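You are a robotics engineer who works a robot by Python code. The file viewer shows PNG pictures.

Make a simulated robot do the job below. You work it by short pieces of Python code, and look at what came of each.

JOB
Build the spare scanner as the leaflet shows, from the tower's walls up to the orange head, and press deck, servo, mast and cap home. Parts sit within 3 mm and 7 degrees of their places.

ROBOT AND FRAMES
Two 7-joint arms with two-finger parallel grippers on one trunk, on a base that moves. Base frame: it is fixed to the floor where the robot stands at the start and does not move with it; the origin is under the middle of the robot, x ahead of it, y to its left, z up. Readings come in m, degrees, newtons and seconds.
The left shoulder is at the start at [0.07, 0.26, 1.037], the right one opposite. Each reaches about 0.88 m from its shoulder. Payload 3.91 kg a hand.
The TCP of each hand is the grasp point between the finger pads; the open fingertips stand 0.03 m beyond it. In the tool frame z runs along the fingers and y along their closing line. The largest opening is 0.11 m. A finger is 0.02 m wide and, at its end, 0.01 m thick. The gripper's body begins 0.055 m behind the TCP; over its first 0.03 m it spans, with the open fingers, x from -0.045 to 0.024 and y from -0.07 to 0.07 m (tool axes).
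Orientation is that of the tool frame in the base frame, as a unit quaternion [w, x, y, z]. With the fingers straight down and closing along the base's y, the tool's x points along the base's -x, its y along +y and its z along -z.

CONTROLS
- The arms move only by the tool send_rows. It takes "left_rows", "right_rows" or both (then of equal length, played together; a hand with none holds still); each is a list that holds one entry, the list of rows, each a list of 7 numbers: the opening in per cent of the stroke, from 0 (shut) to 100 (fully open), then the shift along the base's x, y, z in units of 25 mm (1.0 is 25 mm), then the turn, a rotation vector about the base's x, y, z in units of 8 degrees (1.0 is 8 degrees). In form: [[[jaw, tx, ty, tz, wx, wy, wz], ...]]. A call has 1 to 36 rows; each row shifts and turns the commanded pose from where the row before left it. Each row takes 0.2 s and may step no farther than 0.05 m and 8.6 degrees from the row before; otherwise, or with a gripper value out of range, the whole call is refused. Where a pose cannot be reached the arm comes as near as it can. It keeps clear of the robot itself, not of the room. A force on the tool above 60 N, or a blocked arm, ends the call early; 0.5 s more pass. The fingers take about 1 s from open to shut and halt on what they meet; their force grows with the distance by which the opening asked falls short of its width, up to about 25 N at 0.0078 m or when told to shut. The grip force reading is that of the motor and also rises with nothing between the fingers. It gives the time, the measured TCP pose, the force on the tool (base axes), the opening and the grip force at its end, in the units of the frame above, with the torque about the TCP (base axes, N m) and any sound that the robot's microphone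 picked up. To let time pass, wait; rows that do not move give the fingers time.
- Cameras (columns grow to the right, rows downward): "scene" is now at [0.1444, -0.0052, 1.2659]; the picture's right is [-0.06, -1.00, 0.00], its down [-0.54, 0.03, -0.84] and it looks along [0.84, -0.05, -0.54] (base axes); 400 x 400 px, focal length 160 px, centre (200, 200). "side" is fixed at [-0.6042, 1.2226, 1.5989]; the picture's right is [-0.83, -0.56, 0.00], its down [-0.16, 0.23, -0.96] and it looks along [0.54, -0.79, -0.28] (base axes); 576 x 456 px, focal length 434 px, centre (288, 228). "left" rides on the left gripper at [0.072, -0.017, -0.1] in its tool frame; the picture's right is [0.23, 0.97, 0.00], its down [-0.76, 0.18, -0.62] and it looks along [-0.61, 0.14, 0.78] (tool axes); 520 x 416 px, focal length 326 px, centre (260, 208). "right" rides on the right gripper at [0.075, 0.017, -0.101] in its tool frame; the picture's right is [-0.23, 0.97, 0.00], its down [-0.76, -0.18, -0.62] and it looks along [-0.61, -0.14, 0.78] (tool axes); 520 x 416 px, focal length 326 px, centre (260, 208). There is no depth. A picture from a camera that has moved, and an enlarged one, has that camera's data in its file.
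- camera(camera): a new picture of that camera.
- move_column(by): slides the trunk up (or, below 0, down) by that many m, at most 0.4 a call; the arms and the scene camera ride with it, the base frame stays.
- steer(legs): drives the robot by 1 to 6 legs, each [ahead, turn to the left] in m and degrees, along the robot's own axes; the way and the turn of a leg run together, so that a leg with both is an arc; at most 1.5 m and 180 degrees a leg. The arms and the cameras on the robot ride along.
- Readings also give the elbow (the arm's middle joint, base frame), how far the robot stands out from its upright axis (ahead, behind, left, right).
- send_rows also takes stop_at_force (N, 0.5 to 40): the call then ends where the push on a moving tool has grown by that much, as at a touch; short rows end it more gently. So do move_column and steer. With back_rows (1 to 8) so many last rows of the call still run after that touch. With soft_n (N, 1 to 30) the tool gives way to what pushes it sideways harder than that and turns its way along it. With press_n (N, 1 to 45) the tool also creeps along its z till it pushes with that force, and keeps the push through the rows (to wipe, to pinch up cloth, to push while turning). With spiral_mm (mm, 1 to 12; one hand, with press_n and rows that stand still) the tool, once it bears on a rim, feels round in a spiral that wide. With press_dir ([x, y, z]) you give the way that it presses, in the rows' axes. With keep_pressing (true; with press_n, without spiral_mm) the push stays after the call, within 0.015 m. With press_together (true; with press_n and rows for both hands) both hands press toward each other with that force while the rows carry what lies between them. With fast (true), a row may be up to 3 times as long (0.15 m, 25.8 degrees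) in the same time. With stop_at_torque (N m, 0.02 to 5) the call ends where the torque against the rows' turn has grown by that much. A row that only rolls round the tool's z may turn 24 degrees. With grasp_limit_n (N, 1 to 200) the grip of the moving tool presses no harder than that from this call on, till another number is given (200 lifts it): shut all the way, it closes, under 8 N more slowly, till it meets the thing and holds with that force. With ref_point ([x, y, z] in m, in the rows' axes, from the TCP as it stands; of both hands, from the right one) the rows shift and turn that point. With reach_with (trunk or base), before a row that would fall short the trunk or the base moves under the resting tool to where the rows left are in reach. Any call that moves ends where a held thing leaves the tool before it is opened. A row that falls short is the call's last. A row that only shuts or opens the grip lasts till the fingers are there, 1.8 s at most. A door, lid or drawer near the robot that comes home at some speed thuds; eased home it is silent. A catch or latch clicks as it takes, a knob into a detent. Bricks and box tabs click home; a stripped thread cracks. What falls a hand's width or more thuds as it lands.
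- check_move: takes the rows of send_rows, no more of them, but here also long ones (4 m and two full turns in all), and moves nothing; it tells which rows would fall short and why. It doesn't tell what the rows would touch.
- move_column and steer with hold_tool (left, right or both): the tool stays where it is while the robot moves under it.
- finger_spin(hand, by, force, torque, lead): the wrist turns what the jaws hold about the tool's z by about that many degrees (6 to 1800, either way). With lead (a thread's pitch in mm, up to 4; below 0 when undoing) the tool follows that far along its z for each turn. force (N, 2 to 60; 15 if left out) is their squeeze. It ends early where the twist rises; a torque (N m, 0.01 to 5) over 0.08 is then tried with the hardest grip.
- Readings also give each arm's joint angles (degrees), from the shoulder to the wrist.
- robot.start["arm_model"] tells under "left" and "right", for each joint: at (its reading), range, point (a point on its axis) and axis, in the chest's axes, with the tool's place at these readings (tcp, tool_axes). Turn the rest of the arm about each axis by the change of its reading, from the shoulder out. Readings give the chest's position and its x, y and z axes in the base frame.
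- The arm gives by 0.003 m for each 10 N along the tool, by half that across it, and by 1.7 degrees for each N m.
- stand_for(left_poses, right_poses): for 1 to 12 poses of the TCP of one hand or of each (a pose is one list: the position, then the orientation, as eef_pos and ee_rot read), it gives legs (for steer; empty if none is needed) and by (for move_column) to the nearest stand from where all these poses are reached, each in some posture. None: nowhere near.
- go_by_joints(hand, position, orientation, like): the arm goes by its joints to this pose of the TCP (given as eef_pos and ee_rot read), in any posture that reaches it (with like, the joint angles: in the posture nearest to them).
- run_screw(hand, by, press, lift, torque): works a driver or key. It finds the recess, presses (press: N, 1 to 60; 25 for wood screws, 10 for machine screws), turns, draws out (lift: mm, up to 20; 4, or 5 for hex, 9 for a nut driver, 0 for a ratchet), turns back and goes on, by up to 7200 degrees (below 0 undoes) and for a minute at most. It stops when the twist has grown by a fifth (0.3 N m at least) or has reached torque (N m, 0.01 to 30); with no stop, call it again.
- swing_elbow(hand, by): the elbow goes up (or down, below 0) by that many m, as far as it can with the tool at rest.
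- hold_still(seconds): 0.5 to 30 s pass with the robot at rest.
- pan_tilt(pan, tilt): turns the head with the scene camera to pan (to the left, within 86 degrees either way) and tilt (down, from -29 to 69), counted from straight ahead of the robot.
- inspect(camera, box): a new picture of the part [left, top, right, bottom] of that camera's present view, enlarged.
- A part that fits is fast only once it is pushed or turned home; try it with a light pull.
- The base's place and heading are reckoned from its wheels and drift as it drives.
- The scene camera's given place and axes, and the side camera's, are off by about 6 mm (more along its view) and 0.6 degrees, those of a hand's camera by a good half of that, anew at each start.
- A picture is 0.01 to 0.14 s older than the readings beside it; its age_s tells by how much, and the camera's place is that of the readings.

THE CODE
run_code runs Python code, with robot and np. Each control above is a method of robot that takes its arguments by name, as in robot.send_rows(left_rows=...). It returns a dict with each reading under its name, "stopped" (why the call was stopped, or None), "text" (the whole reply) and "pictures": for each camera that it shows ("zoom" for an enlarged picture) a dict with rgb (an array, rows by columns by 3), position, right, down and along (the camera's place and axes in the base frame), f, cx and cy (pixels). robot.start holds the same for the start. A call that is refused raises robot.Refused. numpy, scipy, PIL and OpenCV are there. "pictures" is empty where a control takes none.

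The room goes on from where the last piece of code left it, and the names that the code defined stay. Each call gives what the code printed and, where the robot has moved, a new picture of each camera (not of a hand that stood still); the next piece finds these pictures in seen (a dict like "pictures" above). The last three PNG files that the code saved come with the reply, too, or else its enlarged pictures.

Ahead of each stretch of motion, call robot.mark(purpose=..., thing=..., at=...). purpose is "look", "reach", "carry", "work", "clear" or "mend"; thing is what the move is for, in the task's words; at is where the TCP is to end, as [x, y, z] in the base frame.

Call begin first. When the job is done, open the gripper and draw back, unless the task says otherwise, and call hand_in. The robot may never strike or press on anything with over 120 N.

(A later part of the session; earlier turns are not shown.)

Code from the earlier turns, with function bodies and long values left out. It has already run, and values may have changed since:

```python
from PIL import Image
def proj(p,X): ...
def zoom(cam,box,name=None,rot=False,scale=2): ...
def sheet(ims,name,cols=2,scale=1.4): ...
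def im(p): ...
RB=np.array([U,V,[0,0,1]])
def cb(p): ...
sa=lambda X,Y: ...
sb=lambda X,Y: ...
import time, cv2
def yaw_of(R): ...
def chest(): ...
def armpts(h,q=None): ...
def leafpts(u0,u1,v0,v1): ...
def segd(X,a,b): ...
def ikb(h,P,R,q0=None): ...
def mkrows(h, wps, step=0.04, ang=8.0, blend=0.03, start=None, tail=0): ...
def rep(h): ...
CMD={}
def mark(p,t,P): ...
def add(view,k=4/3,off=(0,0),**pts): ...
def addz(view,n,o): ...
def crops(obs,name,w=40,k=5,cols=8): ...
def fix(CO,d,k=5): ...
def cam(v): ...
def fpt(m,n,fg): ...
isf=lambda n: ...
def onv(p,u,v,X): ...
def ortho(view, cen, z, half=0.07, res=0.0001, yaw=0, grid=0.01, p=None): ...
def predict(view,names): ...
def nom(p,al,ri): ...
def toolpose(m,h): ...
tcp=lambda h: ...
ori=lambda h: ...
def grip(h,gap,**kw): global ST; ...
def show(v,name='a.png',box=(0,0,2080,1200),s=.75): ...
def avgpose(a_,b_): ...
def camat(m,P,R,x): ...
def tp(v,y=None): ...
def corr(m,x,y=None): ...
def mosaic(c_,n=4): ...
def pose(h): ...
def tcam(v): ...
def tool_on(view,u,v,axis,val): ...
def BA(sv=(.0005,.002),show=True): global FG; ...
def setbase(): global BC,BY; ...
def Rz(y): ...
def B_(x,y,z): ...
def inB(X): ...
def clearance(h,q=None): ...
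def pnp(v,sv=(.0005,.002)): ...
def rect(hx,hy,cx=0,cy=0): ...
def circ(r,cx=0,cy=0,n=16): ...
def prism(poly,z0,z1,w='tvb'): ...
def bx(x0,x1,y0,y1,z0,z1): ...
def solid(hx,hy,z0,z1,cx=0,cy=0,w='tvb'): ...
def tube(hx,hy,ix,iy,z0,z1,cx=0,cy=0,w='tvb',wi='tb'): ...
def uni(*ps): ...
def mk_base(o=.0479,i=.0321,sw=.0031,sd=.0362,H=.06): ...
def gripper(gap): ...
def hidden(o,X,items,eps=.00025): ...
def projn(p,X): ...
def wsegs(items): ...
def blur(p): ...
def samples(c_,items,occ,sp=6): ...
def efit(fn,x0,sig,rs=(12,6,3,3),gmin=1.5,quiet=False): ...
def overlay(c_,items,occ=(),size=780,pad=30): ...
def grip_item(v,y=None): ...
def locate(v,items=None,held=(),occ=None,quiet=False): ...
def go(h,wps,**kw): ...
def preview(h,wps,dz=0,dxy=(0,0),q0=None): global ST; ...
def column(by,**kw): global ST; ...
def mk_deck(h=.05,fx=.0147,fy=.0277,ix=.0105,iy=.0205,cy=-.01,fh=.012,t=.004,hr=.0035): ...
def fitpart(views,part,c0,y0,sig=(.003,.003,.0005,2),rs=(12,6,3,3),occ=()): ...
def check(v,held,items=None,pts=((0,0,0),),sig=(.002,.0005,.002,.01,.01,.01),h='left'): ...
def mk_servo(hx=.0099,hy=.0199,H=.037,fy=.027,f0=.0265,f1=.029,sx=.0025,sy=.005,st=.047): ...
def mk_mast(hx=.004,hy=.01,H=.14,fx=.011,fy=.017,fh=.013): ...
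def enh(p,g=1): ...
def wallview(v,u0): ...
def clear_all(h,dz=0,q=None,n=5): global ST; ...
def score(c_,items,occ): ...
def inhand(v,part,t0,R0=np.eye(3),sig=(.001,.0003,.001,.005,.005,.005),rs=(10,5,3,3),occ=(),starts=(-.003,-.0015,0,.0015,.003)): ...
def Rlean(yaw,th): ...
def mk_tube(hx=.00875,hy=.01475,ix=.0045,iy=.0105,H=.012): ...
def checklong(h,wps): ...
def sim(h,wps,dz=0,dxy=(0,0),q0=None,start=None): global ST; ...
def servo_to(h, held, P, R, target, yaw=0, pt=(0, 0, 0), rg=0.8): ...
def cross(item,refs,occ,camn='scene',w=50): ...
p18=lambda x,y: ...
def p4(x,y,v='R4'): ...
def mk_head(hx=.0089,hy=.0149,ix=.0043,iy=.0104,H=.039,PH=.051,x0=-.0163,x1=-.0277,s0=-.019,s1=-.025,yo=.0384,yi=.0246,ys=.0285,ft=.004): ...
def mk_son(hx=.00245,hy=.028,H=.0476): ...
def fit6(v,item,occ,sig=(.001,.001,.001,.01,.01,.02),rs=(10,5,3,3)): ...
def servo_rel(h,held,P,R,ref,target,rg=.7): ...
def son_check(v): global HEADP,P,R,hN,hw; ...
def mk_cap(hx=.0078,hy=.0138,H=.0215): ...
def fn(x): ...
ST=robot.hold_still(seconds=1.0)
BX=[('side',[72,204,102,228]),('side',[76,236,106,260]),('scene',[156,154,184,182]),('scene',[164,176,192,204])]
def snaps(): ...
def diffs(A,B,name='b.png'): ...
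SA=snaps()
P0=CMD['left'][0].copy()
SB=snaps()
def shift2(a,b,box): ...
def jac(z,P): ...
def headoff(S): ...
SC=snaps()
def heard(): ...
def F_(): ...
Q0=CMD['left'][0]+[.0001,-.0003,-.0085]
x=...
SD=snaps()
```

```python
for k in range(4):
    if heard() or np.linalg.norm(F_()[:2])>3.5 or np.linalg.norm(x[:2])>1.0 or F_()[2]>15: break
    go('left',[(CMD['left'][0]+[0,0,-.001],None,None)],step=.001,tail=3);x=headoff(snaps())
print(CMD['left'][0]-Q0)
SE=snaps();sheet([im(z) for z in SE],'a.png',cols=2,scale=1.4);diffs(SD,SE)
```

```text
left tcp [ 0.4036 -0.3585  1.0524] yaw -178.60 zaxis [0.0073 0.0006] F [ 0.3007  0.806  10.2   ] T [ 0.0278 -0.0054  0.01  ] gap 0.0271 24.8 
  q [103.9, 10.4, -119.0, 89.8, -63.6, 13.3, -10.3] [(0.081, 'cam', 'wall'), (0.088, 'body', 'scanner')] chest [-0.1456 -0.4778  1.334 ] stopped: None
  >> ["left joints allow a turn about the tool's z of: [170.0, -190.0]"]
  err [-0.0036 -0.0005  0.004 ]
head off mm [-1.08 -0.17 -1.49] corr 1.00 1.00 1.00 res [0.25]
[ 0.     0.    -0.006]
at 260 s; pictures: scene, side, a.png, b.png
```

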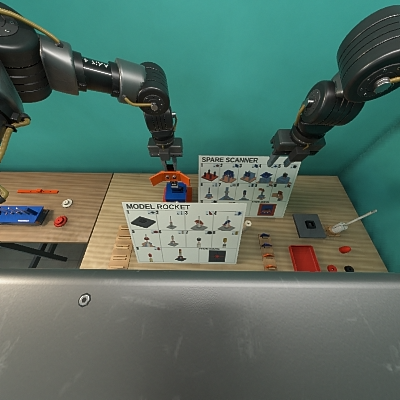

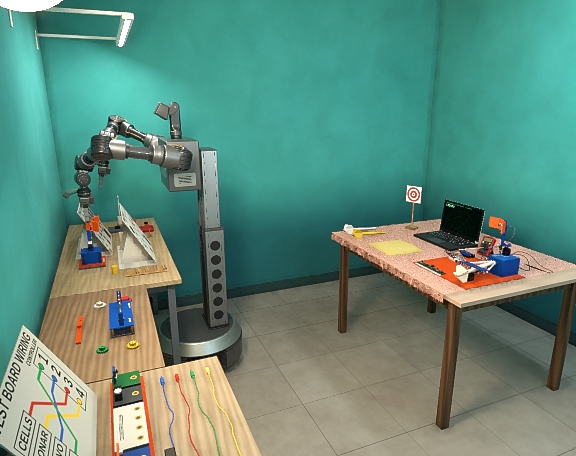

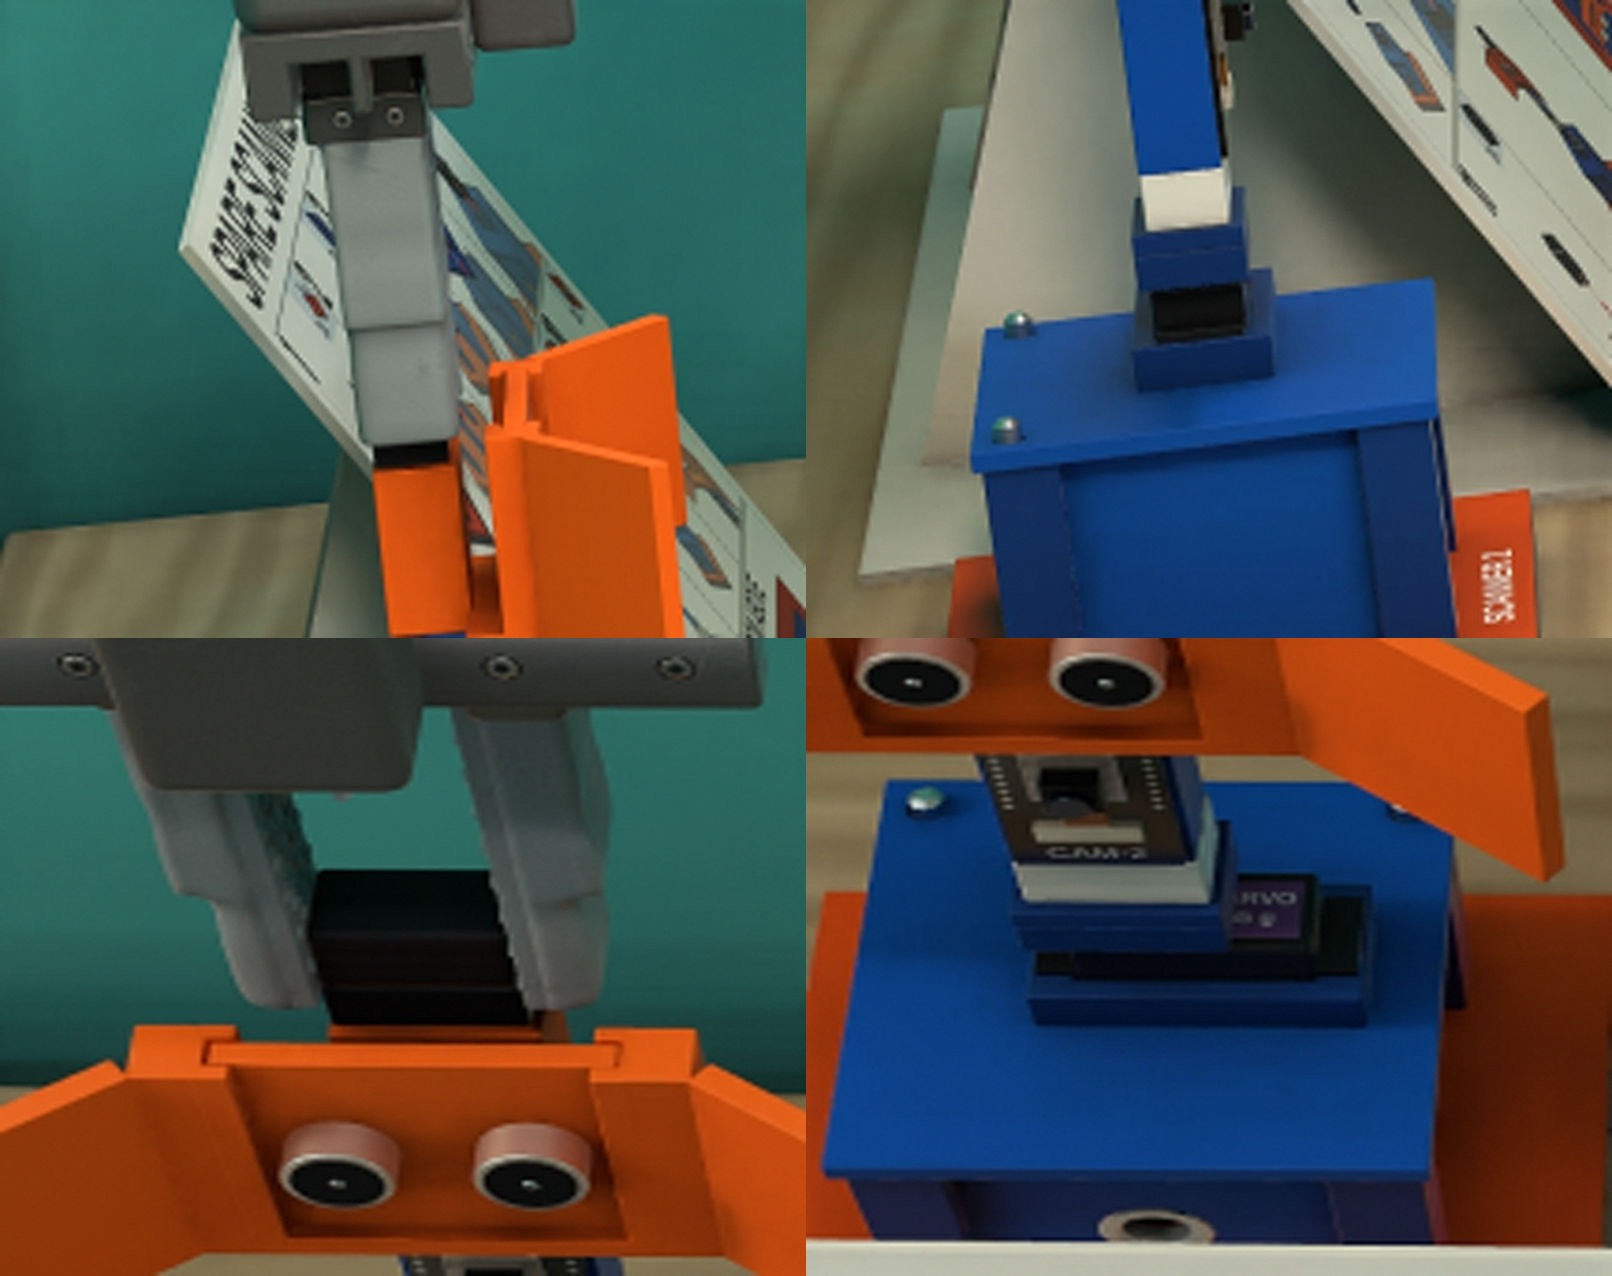

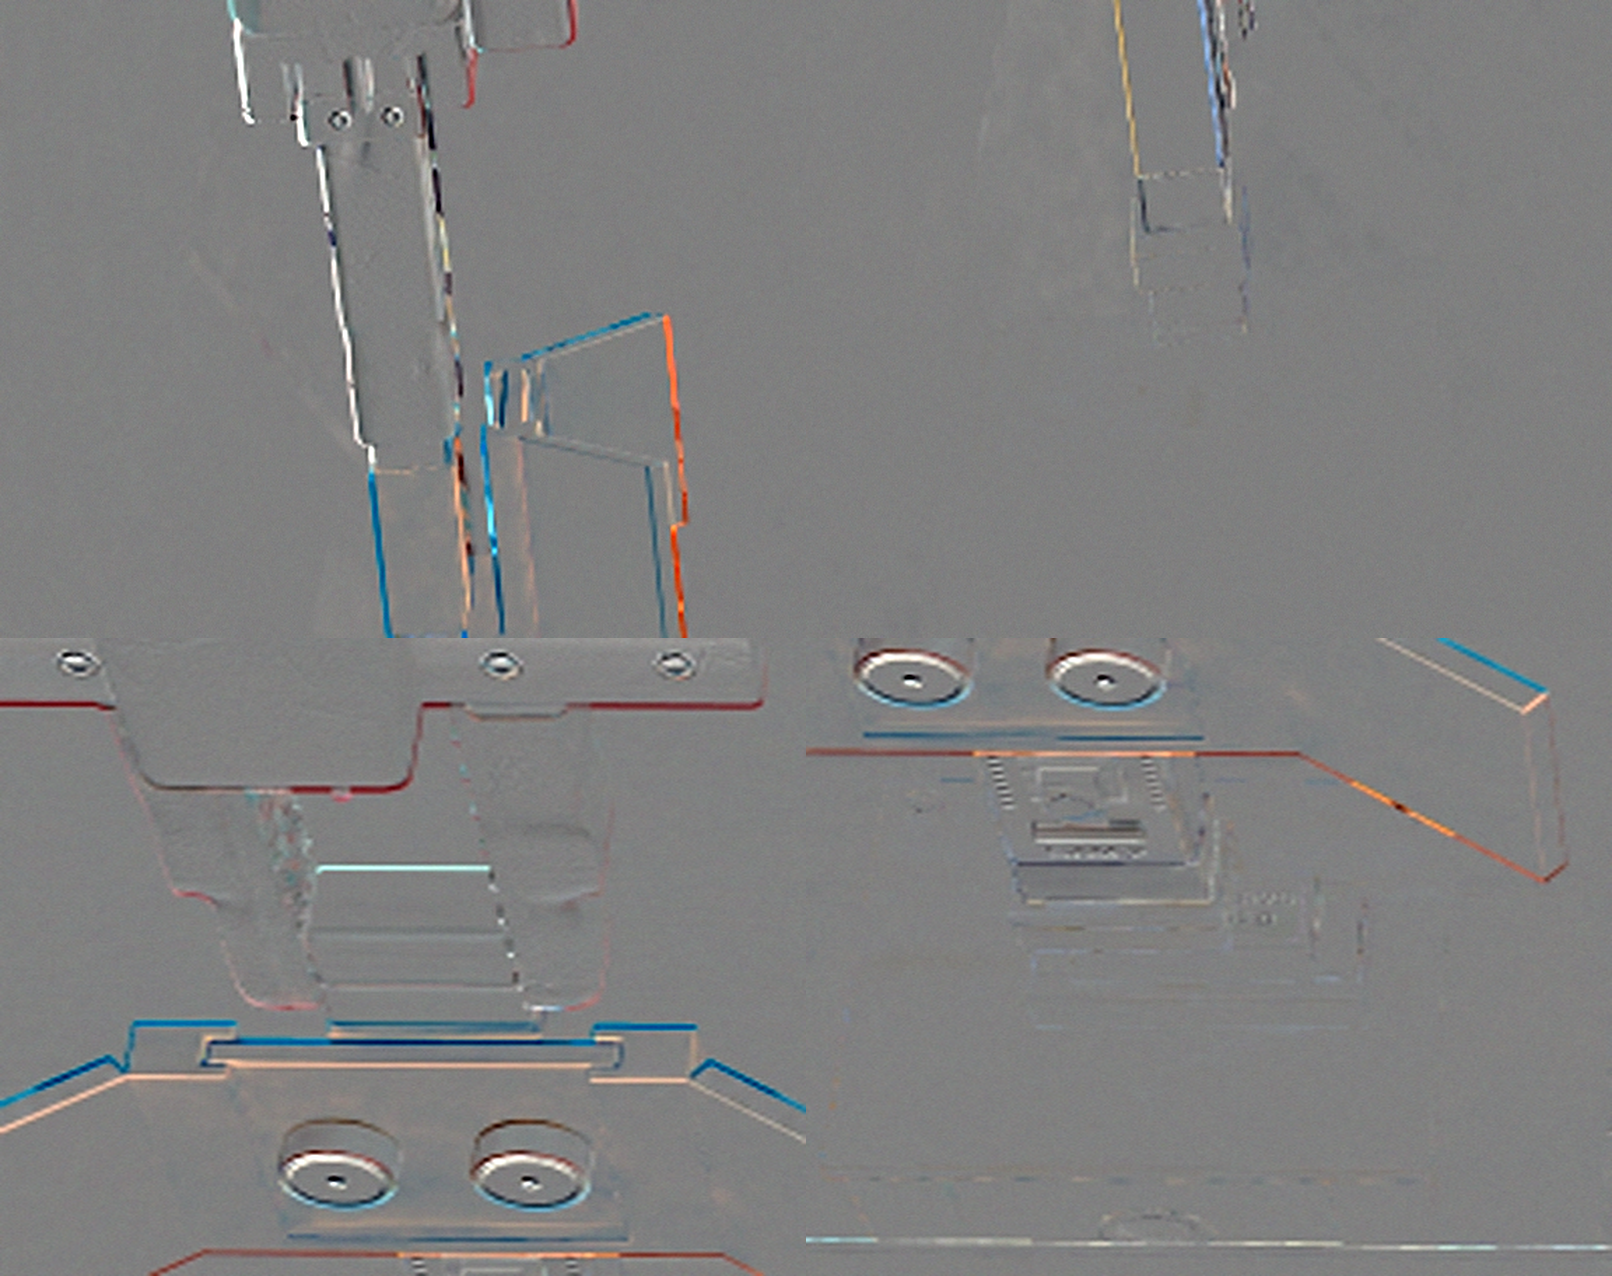

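```python
for k in range(4):
    if heard() or np.linalg.norm(F_()[:2])>4 or np.linalg.norm(x[:2])>1.6 or F_()[2]>17: break
    go('left',[(CMD['left'][0]+np.r_[-.0005*x[:2],-.001],None,None)],step=.0012,tail=3);x=headoff(snaps())
print(CMD['left'][0]-Q0)
SF=snaps();sheet([im(z) for z in SF],'a.png',cols=2,scale=1.4);diffs(SE,SF)
```

```text
left tcp [ 0.4044 -0.3576  1.0533] yaw -178.59 zaxis [ 0.0056 -0.0002] F [ 0.7172  0.725  11.6   ] T [0.0578 0.0752 0.02  ] gap 0.0271 25.1 
  q [103.9, 10.2, -119.0, 89.3, -63.6, 13.7, -10.7] [(0.08, 'cam', 'wall'), (0.087, 'body', 'scanner')] chest [-0.1466 -0.479   1.3333] stopped: None
  >> ["left joints allow a turn about the tool's z of: [170.0, -190.0]"]
  err [-0.0034  0.0003  0.006 ]
head off mm [-0.51 -0.37 -1.33] corr 1.00 1.00 1.00 res [0.11]
left tcp [ 0.4046 -0.3576  1.0533] yaw -178.63 zaxis [ 0.0071 -0.0018] F [-0.5862  0.6902 13.1   ] T [-0.0002  0.0361  0.02  ] gap 0.0271 25.1 
  q [103.8, 10.4, -119.0, 89.5, -63.5, 13.5, -10.7] [(0.081, 'cam', 'wall'), (0.087, 'body', 'scanner')] chest [-0.1468 -0.4791  1.3333] stopped: None
  >> ["left joints allow a turn about the tool's z of: [170.0, -190.0]"]
  err [-0.0033  0.0001  0.007 ]
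head off mm [-0.68 -0.07 -1.31] corr 1.00 1.00 1.00 res [0.11]
left tcp [ 0.4046 -0.3577  1.053 ] yaw -178.55 zaxis [0.005  0.0005] F [-1.0316  0.9929 15.2   ] T [ 0.0409  0.1361 -0.01  ] gap 0.0271 24.9 
  q [103.8, 10.2, -119.0, 89.1, -63.6, 13.8, -10.9] [(0.08, 'cam', 'wall'), (0.087, 'body', 'scanner')] chest [-0.1472 -0.479   1.3333] stopped: None
  >> ["left joints allow a turn about the tool's z of: [170.0, -190.0]"]
  err [-0.0037 -0.0001  0.0077]
head off mm [-0.34 -0.39 -1.32] corr 1.00 1.00 1.00 res [0.03]
left tcp [ 0.4052 -0.3573  1.0528] yaw -178.69 zaxis [0.0037 0.0005] F [-1.3651  1.1298 18.2   ] T [0.0405 0.2082 0.01  ] gap 0.0271 25.2 
  q [103.8, 10.2, -119.1, 88.9, -63.6, 13.9, -11.1] [(0.079, 'cam', 'wall'), (0.089, 'body', 'scanner')] chest [-0.1475 -0.477   1.3341] stopped: None
  >> ["left joints allow a turn about the tool's z of: [170.0, -190.0]"]
  err [-0.0033  0.0002  0.0084]
head off mm [-0.09 -0.22 -1.22] corr 1.00 1.00 1.00 res [0.04]
[ 0.0013  0.0005 -0.01  ]
at 264 s; pictures: scene, side, a.png, b.png
```

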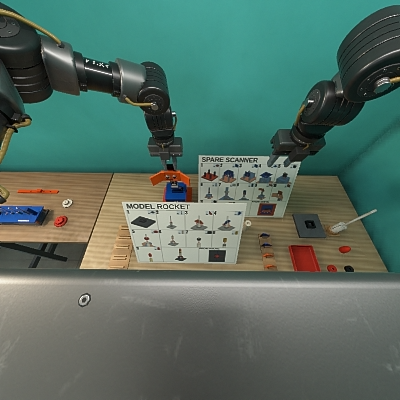

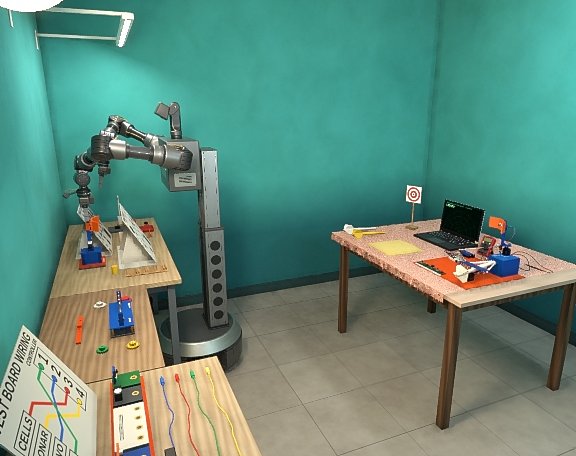

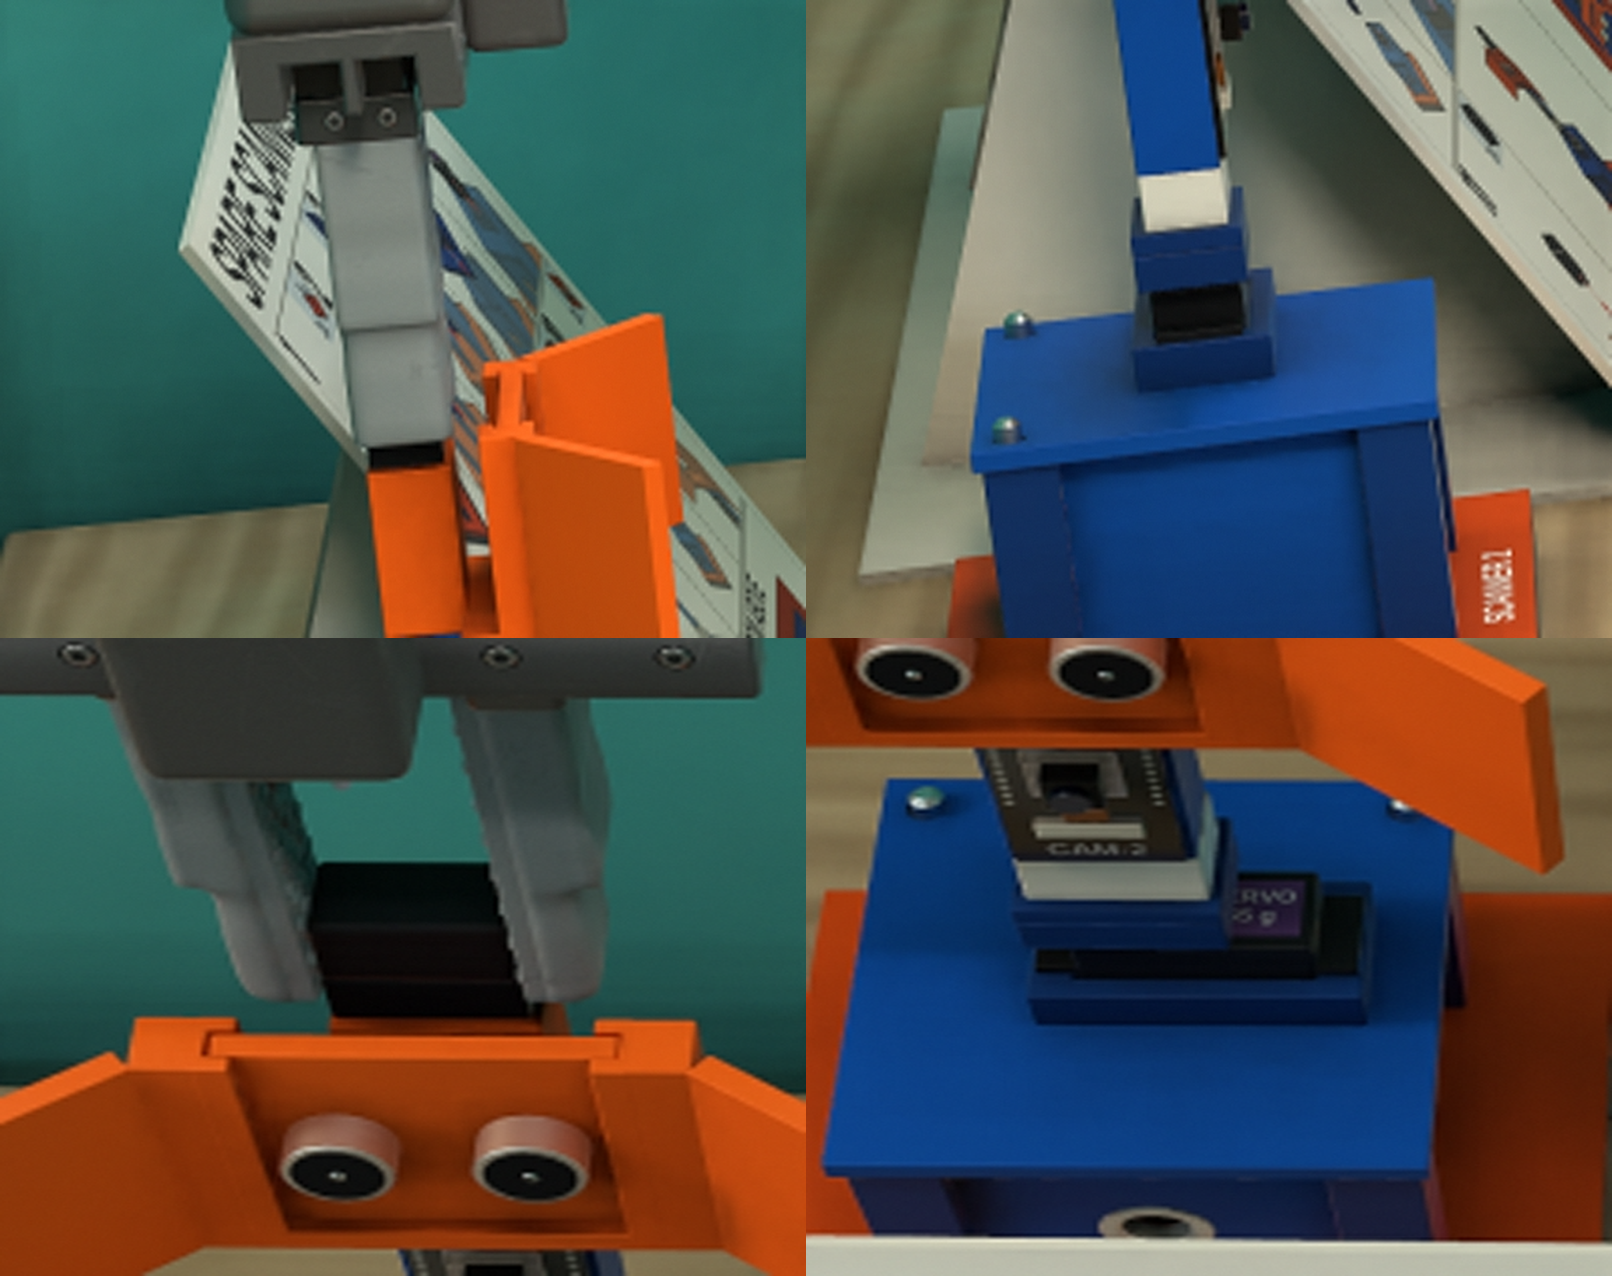

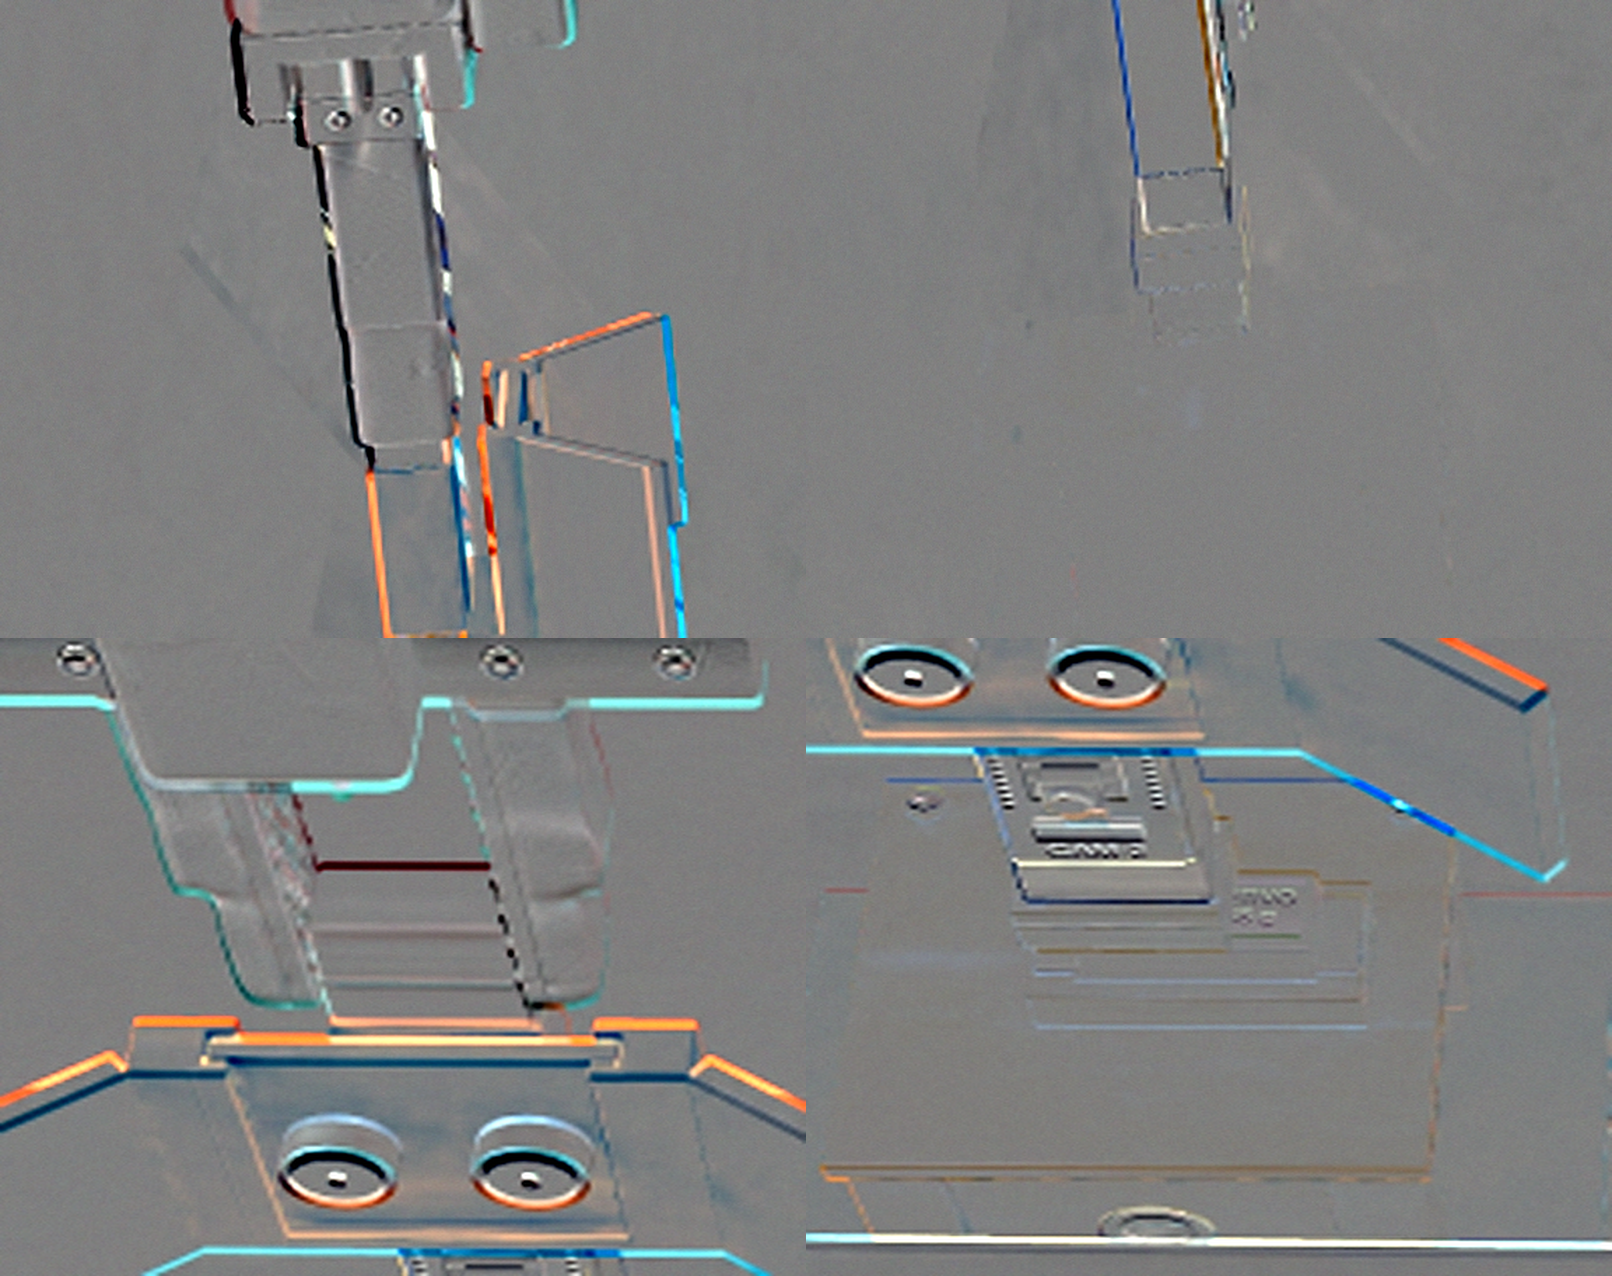

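```python
def zoom(cam,box,name=None,rot=False,scale=2):
    r=robot.inspect(camera=cam,box=[int(b) for b in box])
    for l in r['text'].split('\n'):
        if 'heard' in l: print('  [inspect]',l)
    return r['pictures']['zoom']
print(robot.inspect(camera='side',box=[72,204,102,228])['text'][:400])
def shiftg(a,b,box):
    x0,y0,x1,y1=[int(round(t/1.4)) for t in box]
    f=lambda z:cv2.GaussianBlur(z['rgb'].astype('f4'),(0,0),1.2)
    A,Bm=f(a),f(b);m=30;X0=max(x0-m,0);Y0=max(y0-m,0)
    r=cv2.matchTemplate(Bm[Y0:y1+m,X0:x1+m],A[y0:y1,x0:x1],cv2.TM_CCOEFF_NORMED);j,i=np.unravel_index(r.argmax(),r.shape)
    i=min(max(i,1),r.shape[1]-2);j=min(max(j,1),r.shape[0]-2)
    dx=.5*(r[j,i-1]-r[j,i+1])/(r[j,i-1]-2*r[j,i]+r[j,i+1]);dy=.5*(r[j-1,i]-r[j+1,i])/(r[j-1,i]-2*r[j,i]+r[j+1,i])
    return np.array([i+dx+X0-x0,j+dy+Y0-y0])
Js=jac(SA[0],B_(0,0,.2))[:,[0,2]]
def levels(S,ref=None):
    ref=ref or SA
    print({n:np.round(np.linalg.solve(Js,shiftg(ref[k],S[k],b)),2).tolist() for n,k,b in [('hand',0,(310,55,420,135)),('head',0,(480,290,700,540)),('collar',1,(335,150,425,235)),('mastfoot',1,(340,235,440,305)),('servo',1,(352,300,440,336))]})
for n,S in zip('BCDEF',(SB,SC,SD,SE,SF)): print(n,end=' ');levels(S)
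diffs(SA,SD)
cr=lambda z:im(z).crop((200,100,370,300))
sheet([cr(S[1]) for S in (SA,SB,SC,SD,SF)],'a.png',cols=5,scale=2.2)
```

```text
16.00 times; it has an f, cx and cy of its own
B {'hand': [-0.89, 0.79], 'head': [-0.49, 0.24], 'collar': [-0.61, 0.73], 'mastfoot': [-0.5, 0.67], 'servo': [-0.56, 0.62]}
C {'hand': [0.45, 8.9], 'head': [0.37, 8.2], 'collar': [0.11, 8.23], 'mastfoot': [-0.1, 8.18], 'servo': [-0.11, 8.24]}
D {'hand': [-0.04, -0.96], 'head': [-0.1, -0.91], 'collar': [0.01, -1.03], 'mastfoot': [0.02, -1.04], 'servo': [-0.39, -0.67]}
E {'hand': [-1.0, -0.99], 'head': [-0.55, -1.14], 'collar': [-0.19, -0.98], 'mastfoot': [-0.12, -1.01], 'servo': [-0.54, -0.65]}
F {'hand': [0.77, -1.09], 'head': [0.28, -0.7], 'collar': [0.12, -1.07], 'mastfoot': [0.06, -1.1], 'servo': [-0.3, -0.61]}
at 264 s; pictures: b.png, a.png
```

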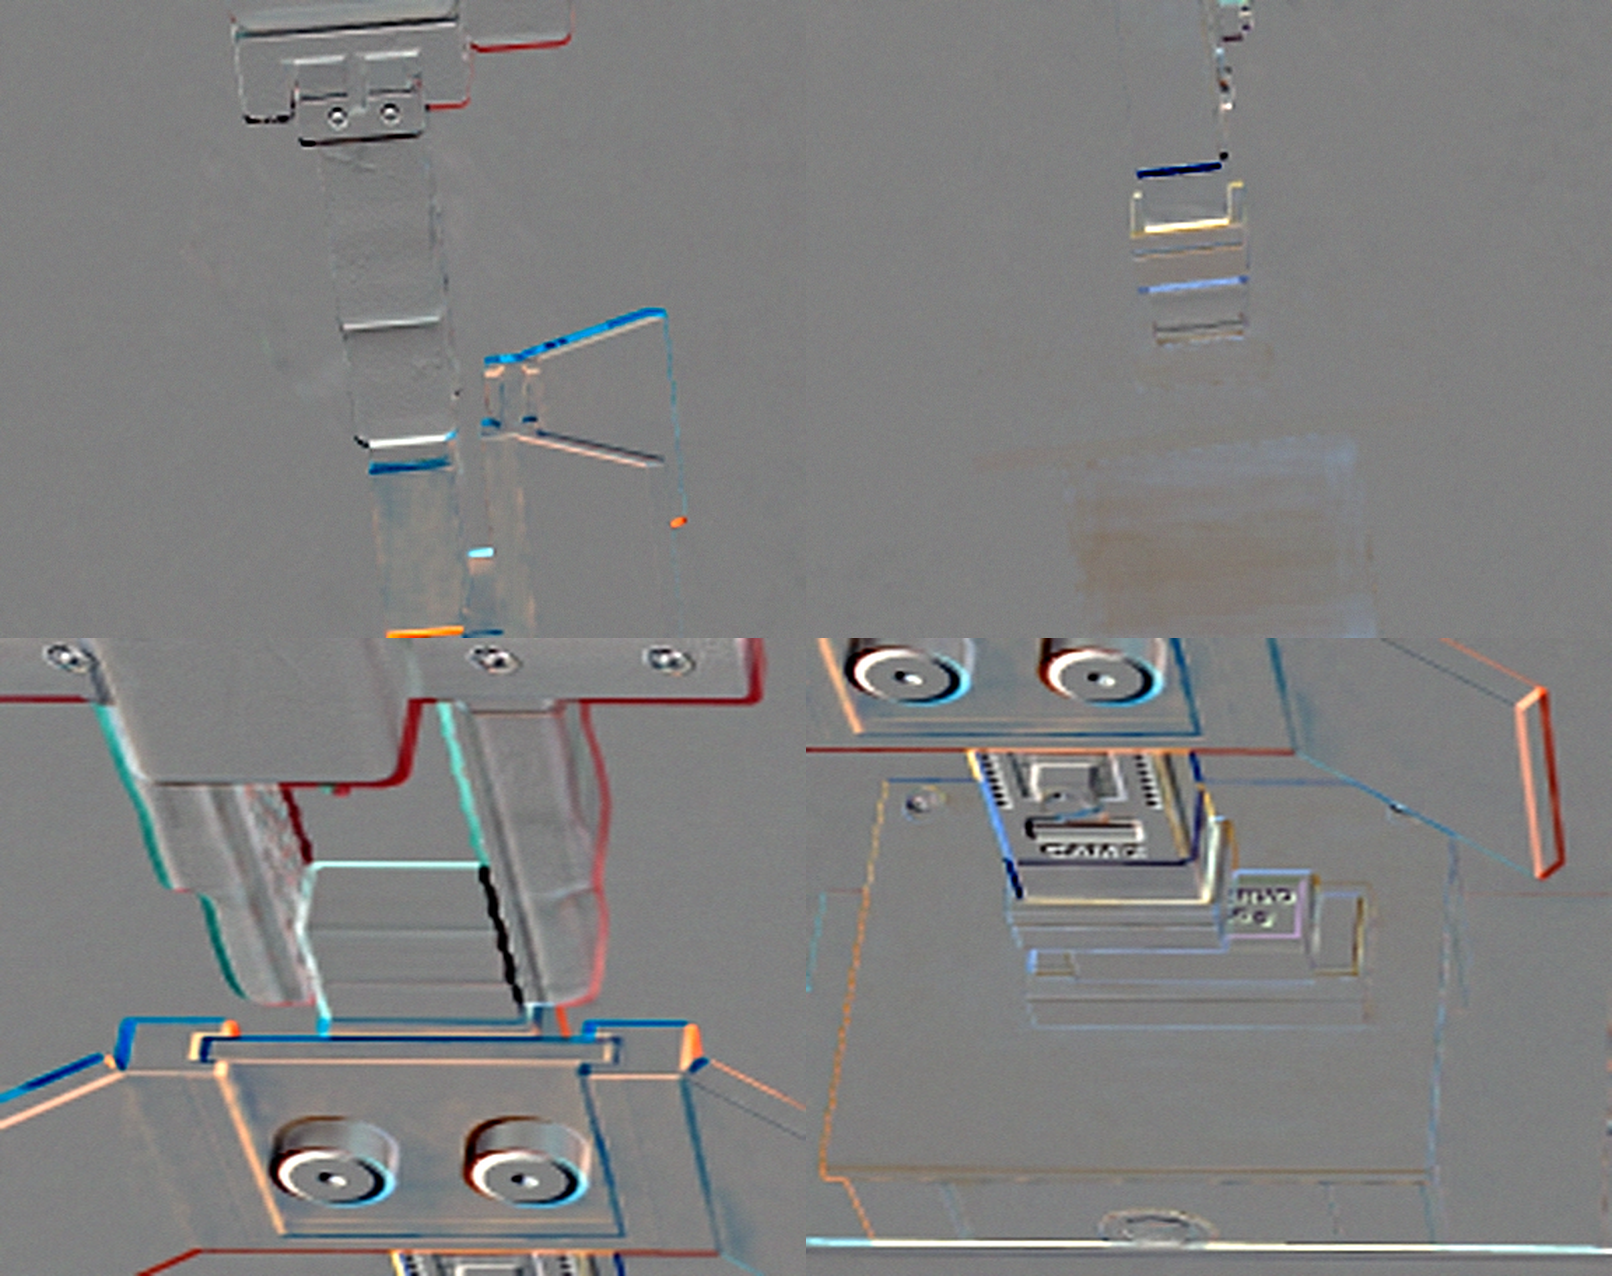

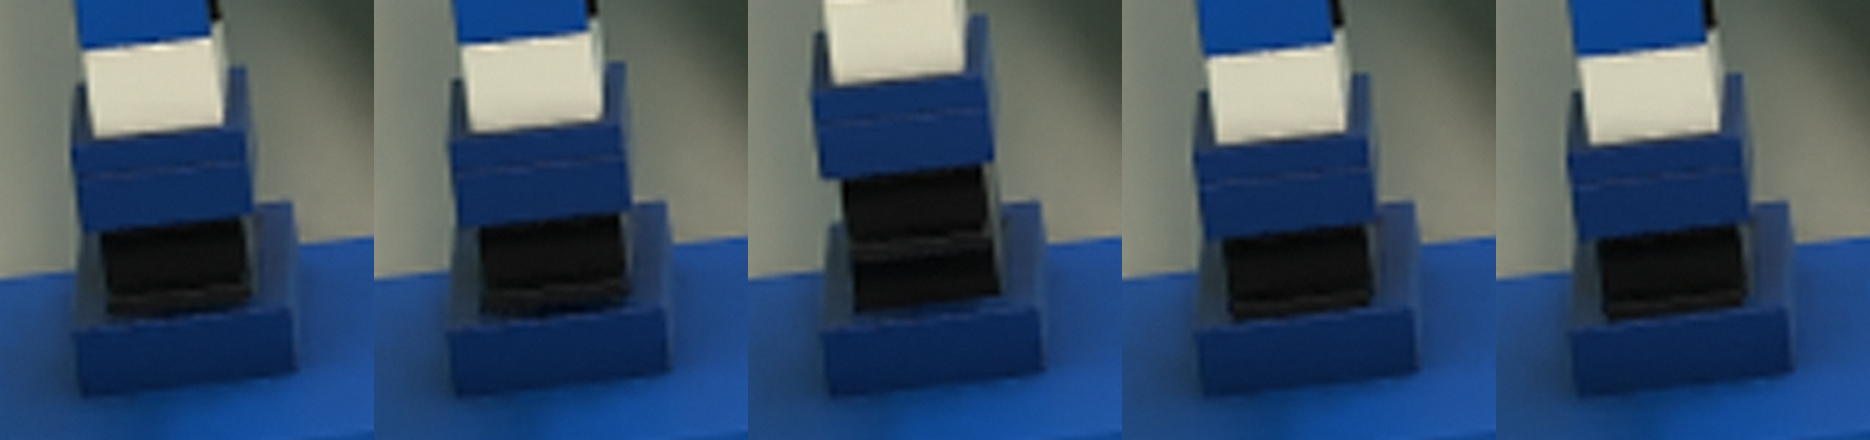

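```python
go('left',[(Q0+[.0006,.0001,-.006],None,None),(Q0+[.0004,0,-.002],None,None)],step=.0012,blend=0,tail=3)
SG=snaps();x=headoff(SG);levels(SG)
```

```text
left tcp [ 0.406  -0.3576  1.0535] yaw -178.61 zaxis [ 0.0028 -0.0003] F [-0.2198 -0.3895  2.1   ] T [-0.028   0.0415 -0.03  ] gap 0.0271 24.5 
  q [103.9, 10.4, -118.9, 89.3, -63.7, 13.8, -10.8] [(0.079, 'cam', 'wall'), (0.089, 'body', 'scanner')] chest [-0.1458 -0.4768  1.3341] stopped: None
  >> ["left joints allow a turn about the tool's z of: [170.0, -190.0]"]
  err [-0.0016  0.0004  0.0011]
head off mm [-0.04  0.02 -1.07] corr 1.00 1.00 1.00 res [0.]
{'hand': [0.93, -0.98], 'head': [0.35, -0.6], 'collar': [0.2, -0.97], 'mastfoot': [0.15, -1.02], 'servo': [-0.16, -0.58]}
at 266 s; pictures: scene, side, 1654_zoom.png, 1655_zoom.png, 1656_zoom.png
```

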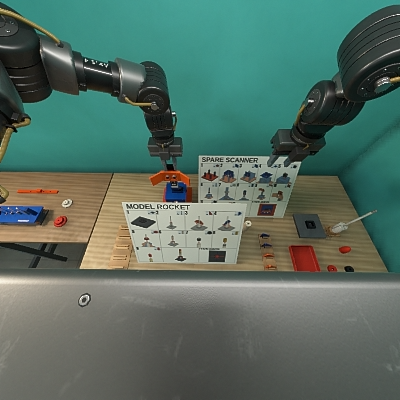

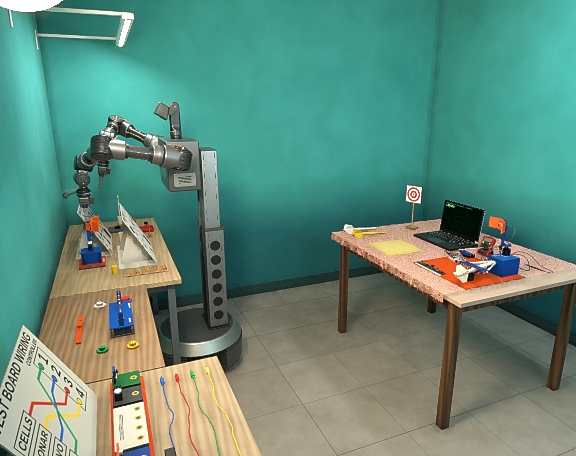

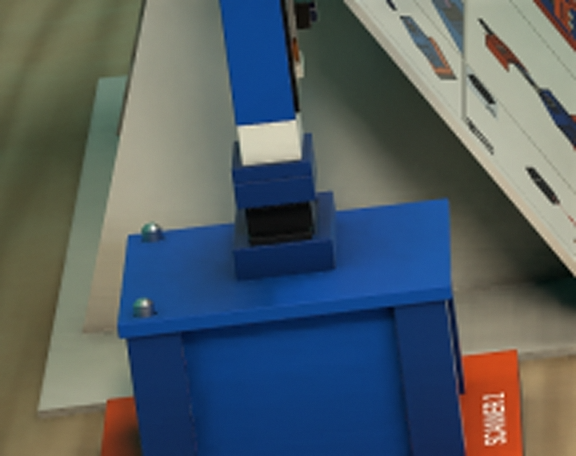

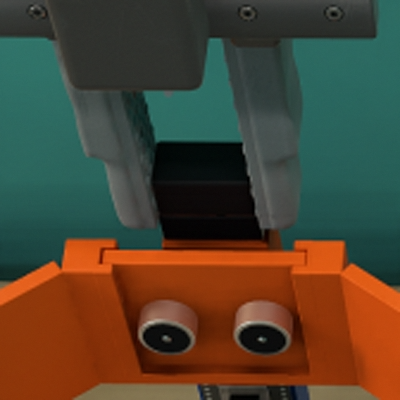

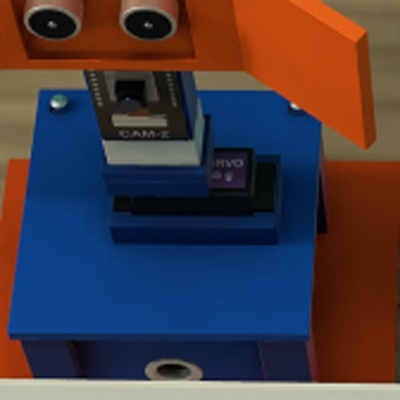

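```python
mark('work','cap',Q0+[.0004,0,.0016])
go('left',[(Q0+[.0004,0,.0016],None,None)],step=.001,blend=0,tail=4)
SH=snaps();x=headoff(SH);levels(SH);diffs(SG,SH)
```

```text
left tcp [ 0.4053 -0.3585  1.0561] yaw -178.57 zaxis [ 0.0015 -0.0004] F [-0.052  -0.6382 -2.1   ] T [-0.006   0.0804  0.    ] gap 0.0271 24.5 
  q [104.2, 10.4, -118.7, 89.5, -64.0, 14.1, -10.7] [(0.079, 'cam', 'wall'), (0.091, 'body', 'scanner')] chest [-0.1453 -0.4766  1.3341] stopped: None
  >> ["left joints allow a turn about the tool's z of: [170.0, -190.0]"]
  err [-0.0023 -0.0005  0.0001]
head off mm [0.18 0.09 2.1 ] corr 1.00 1.00 1.00 res [0.09]
{'hand': [1.02, 2.62], 'head': [0.83, 2.21], 'collar': [0.21, 2.32], 'mastfoot': [0.16, 2.3], 'servo': [-0.26, 2.51]}
at 268 s; pictures: scene, left, side, b.png
```

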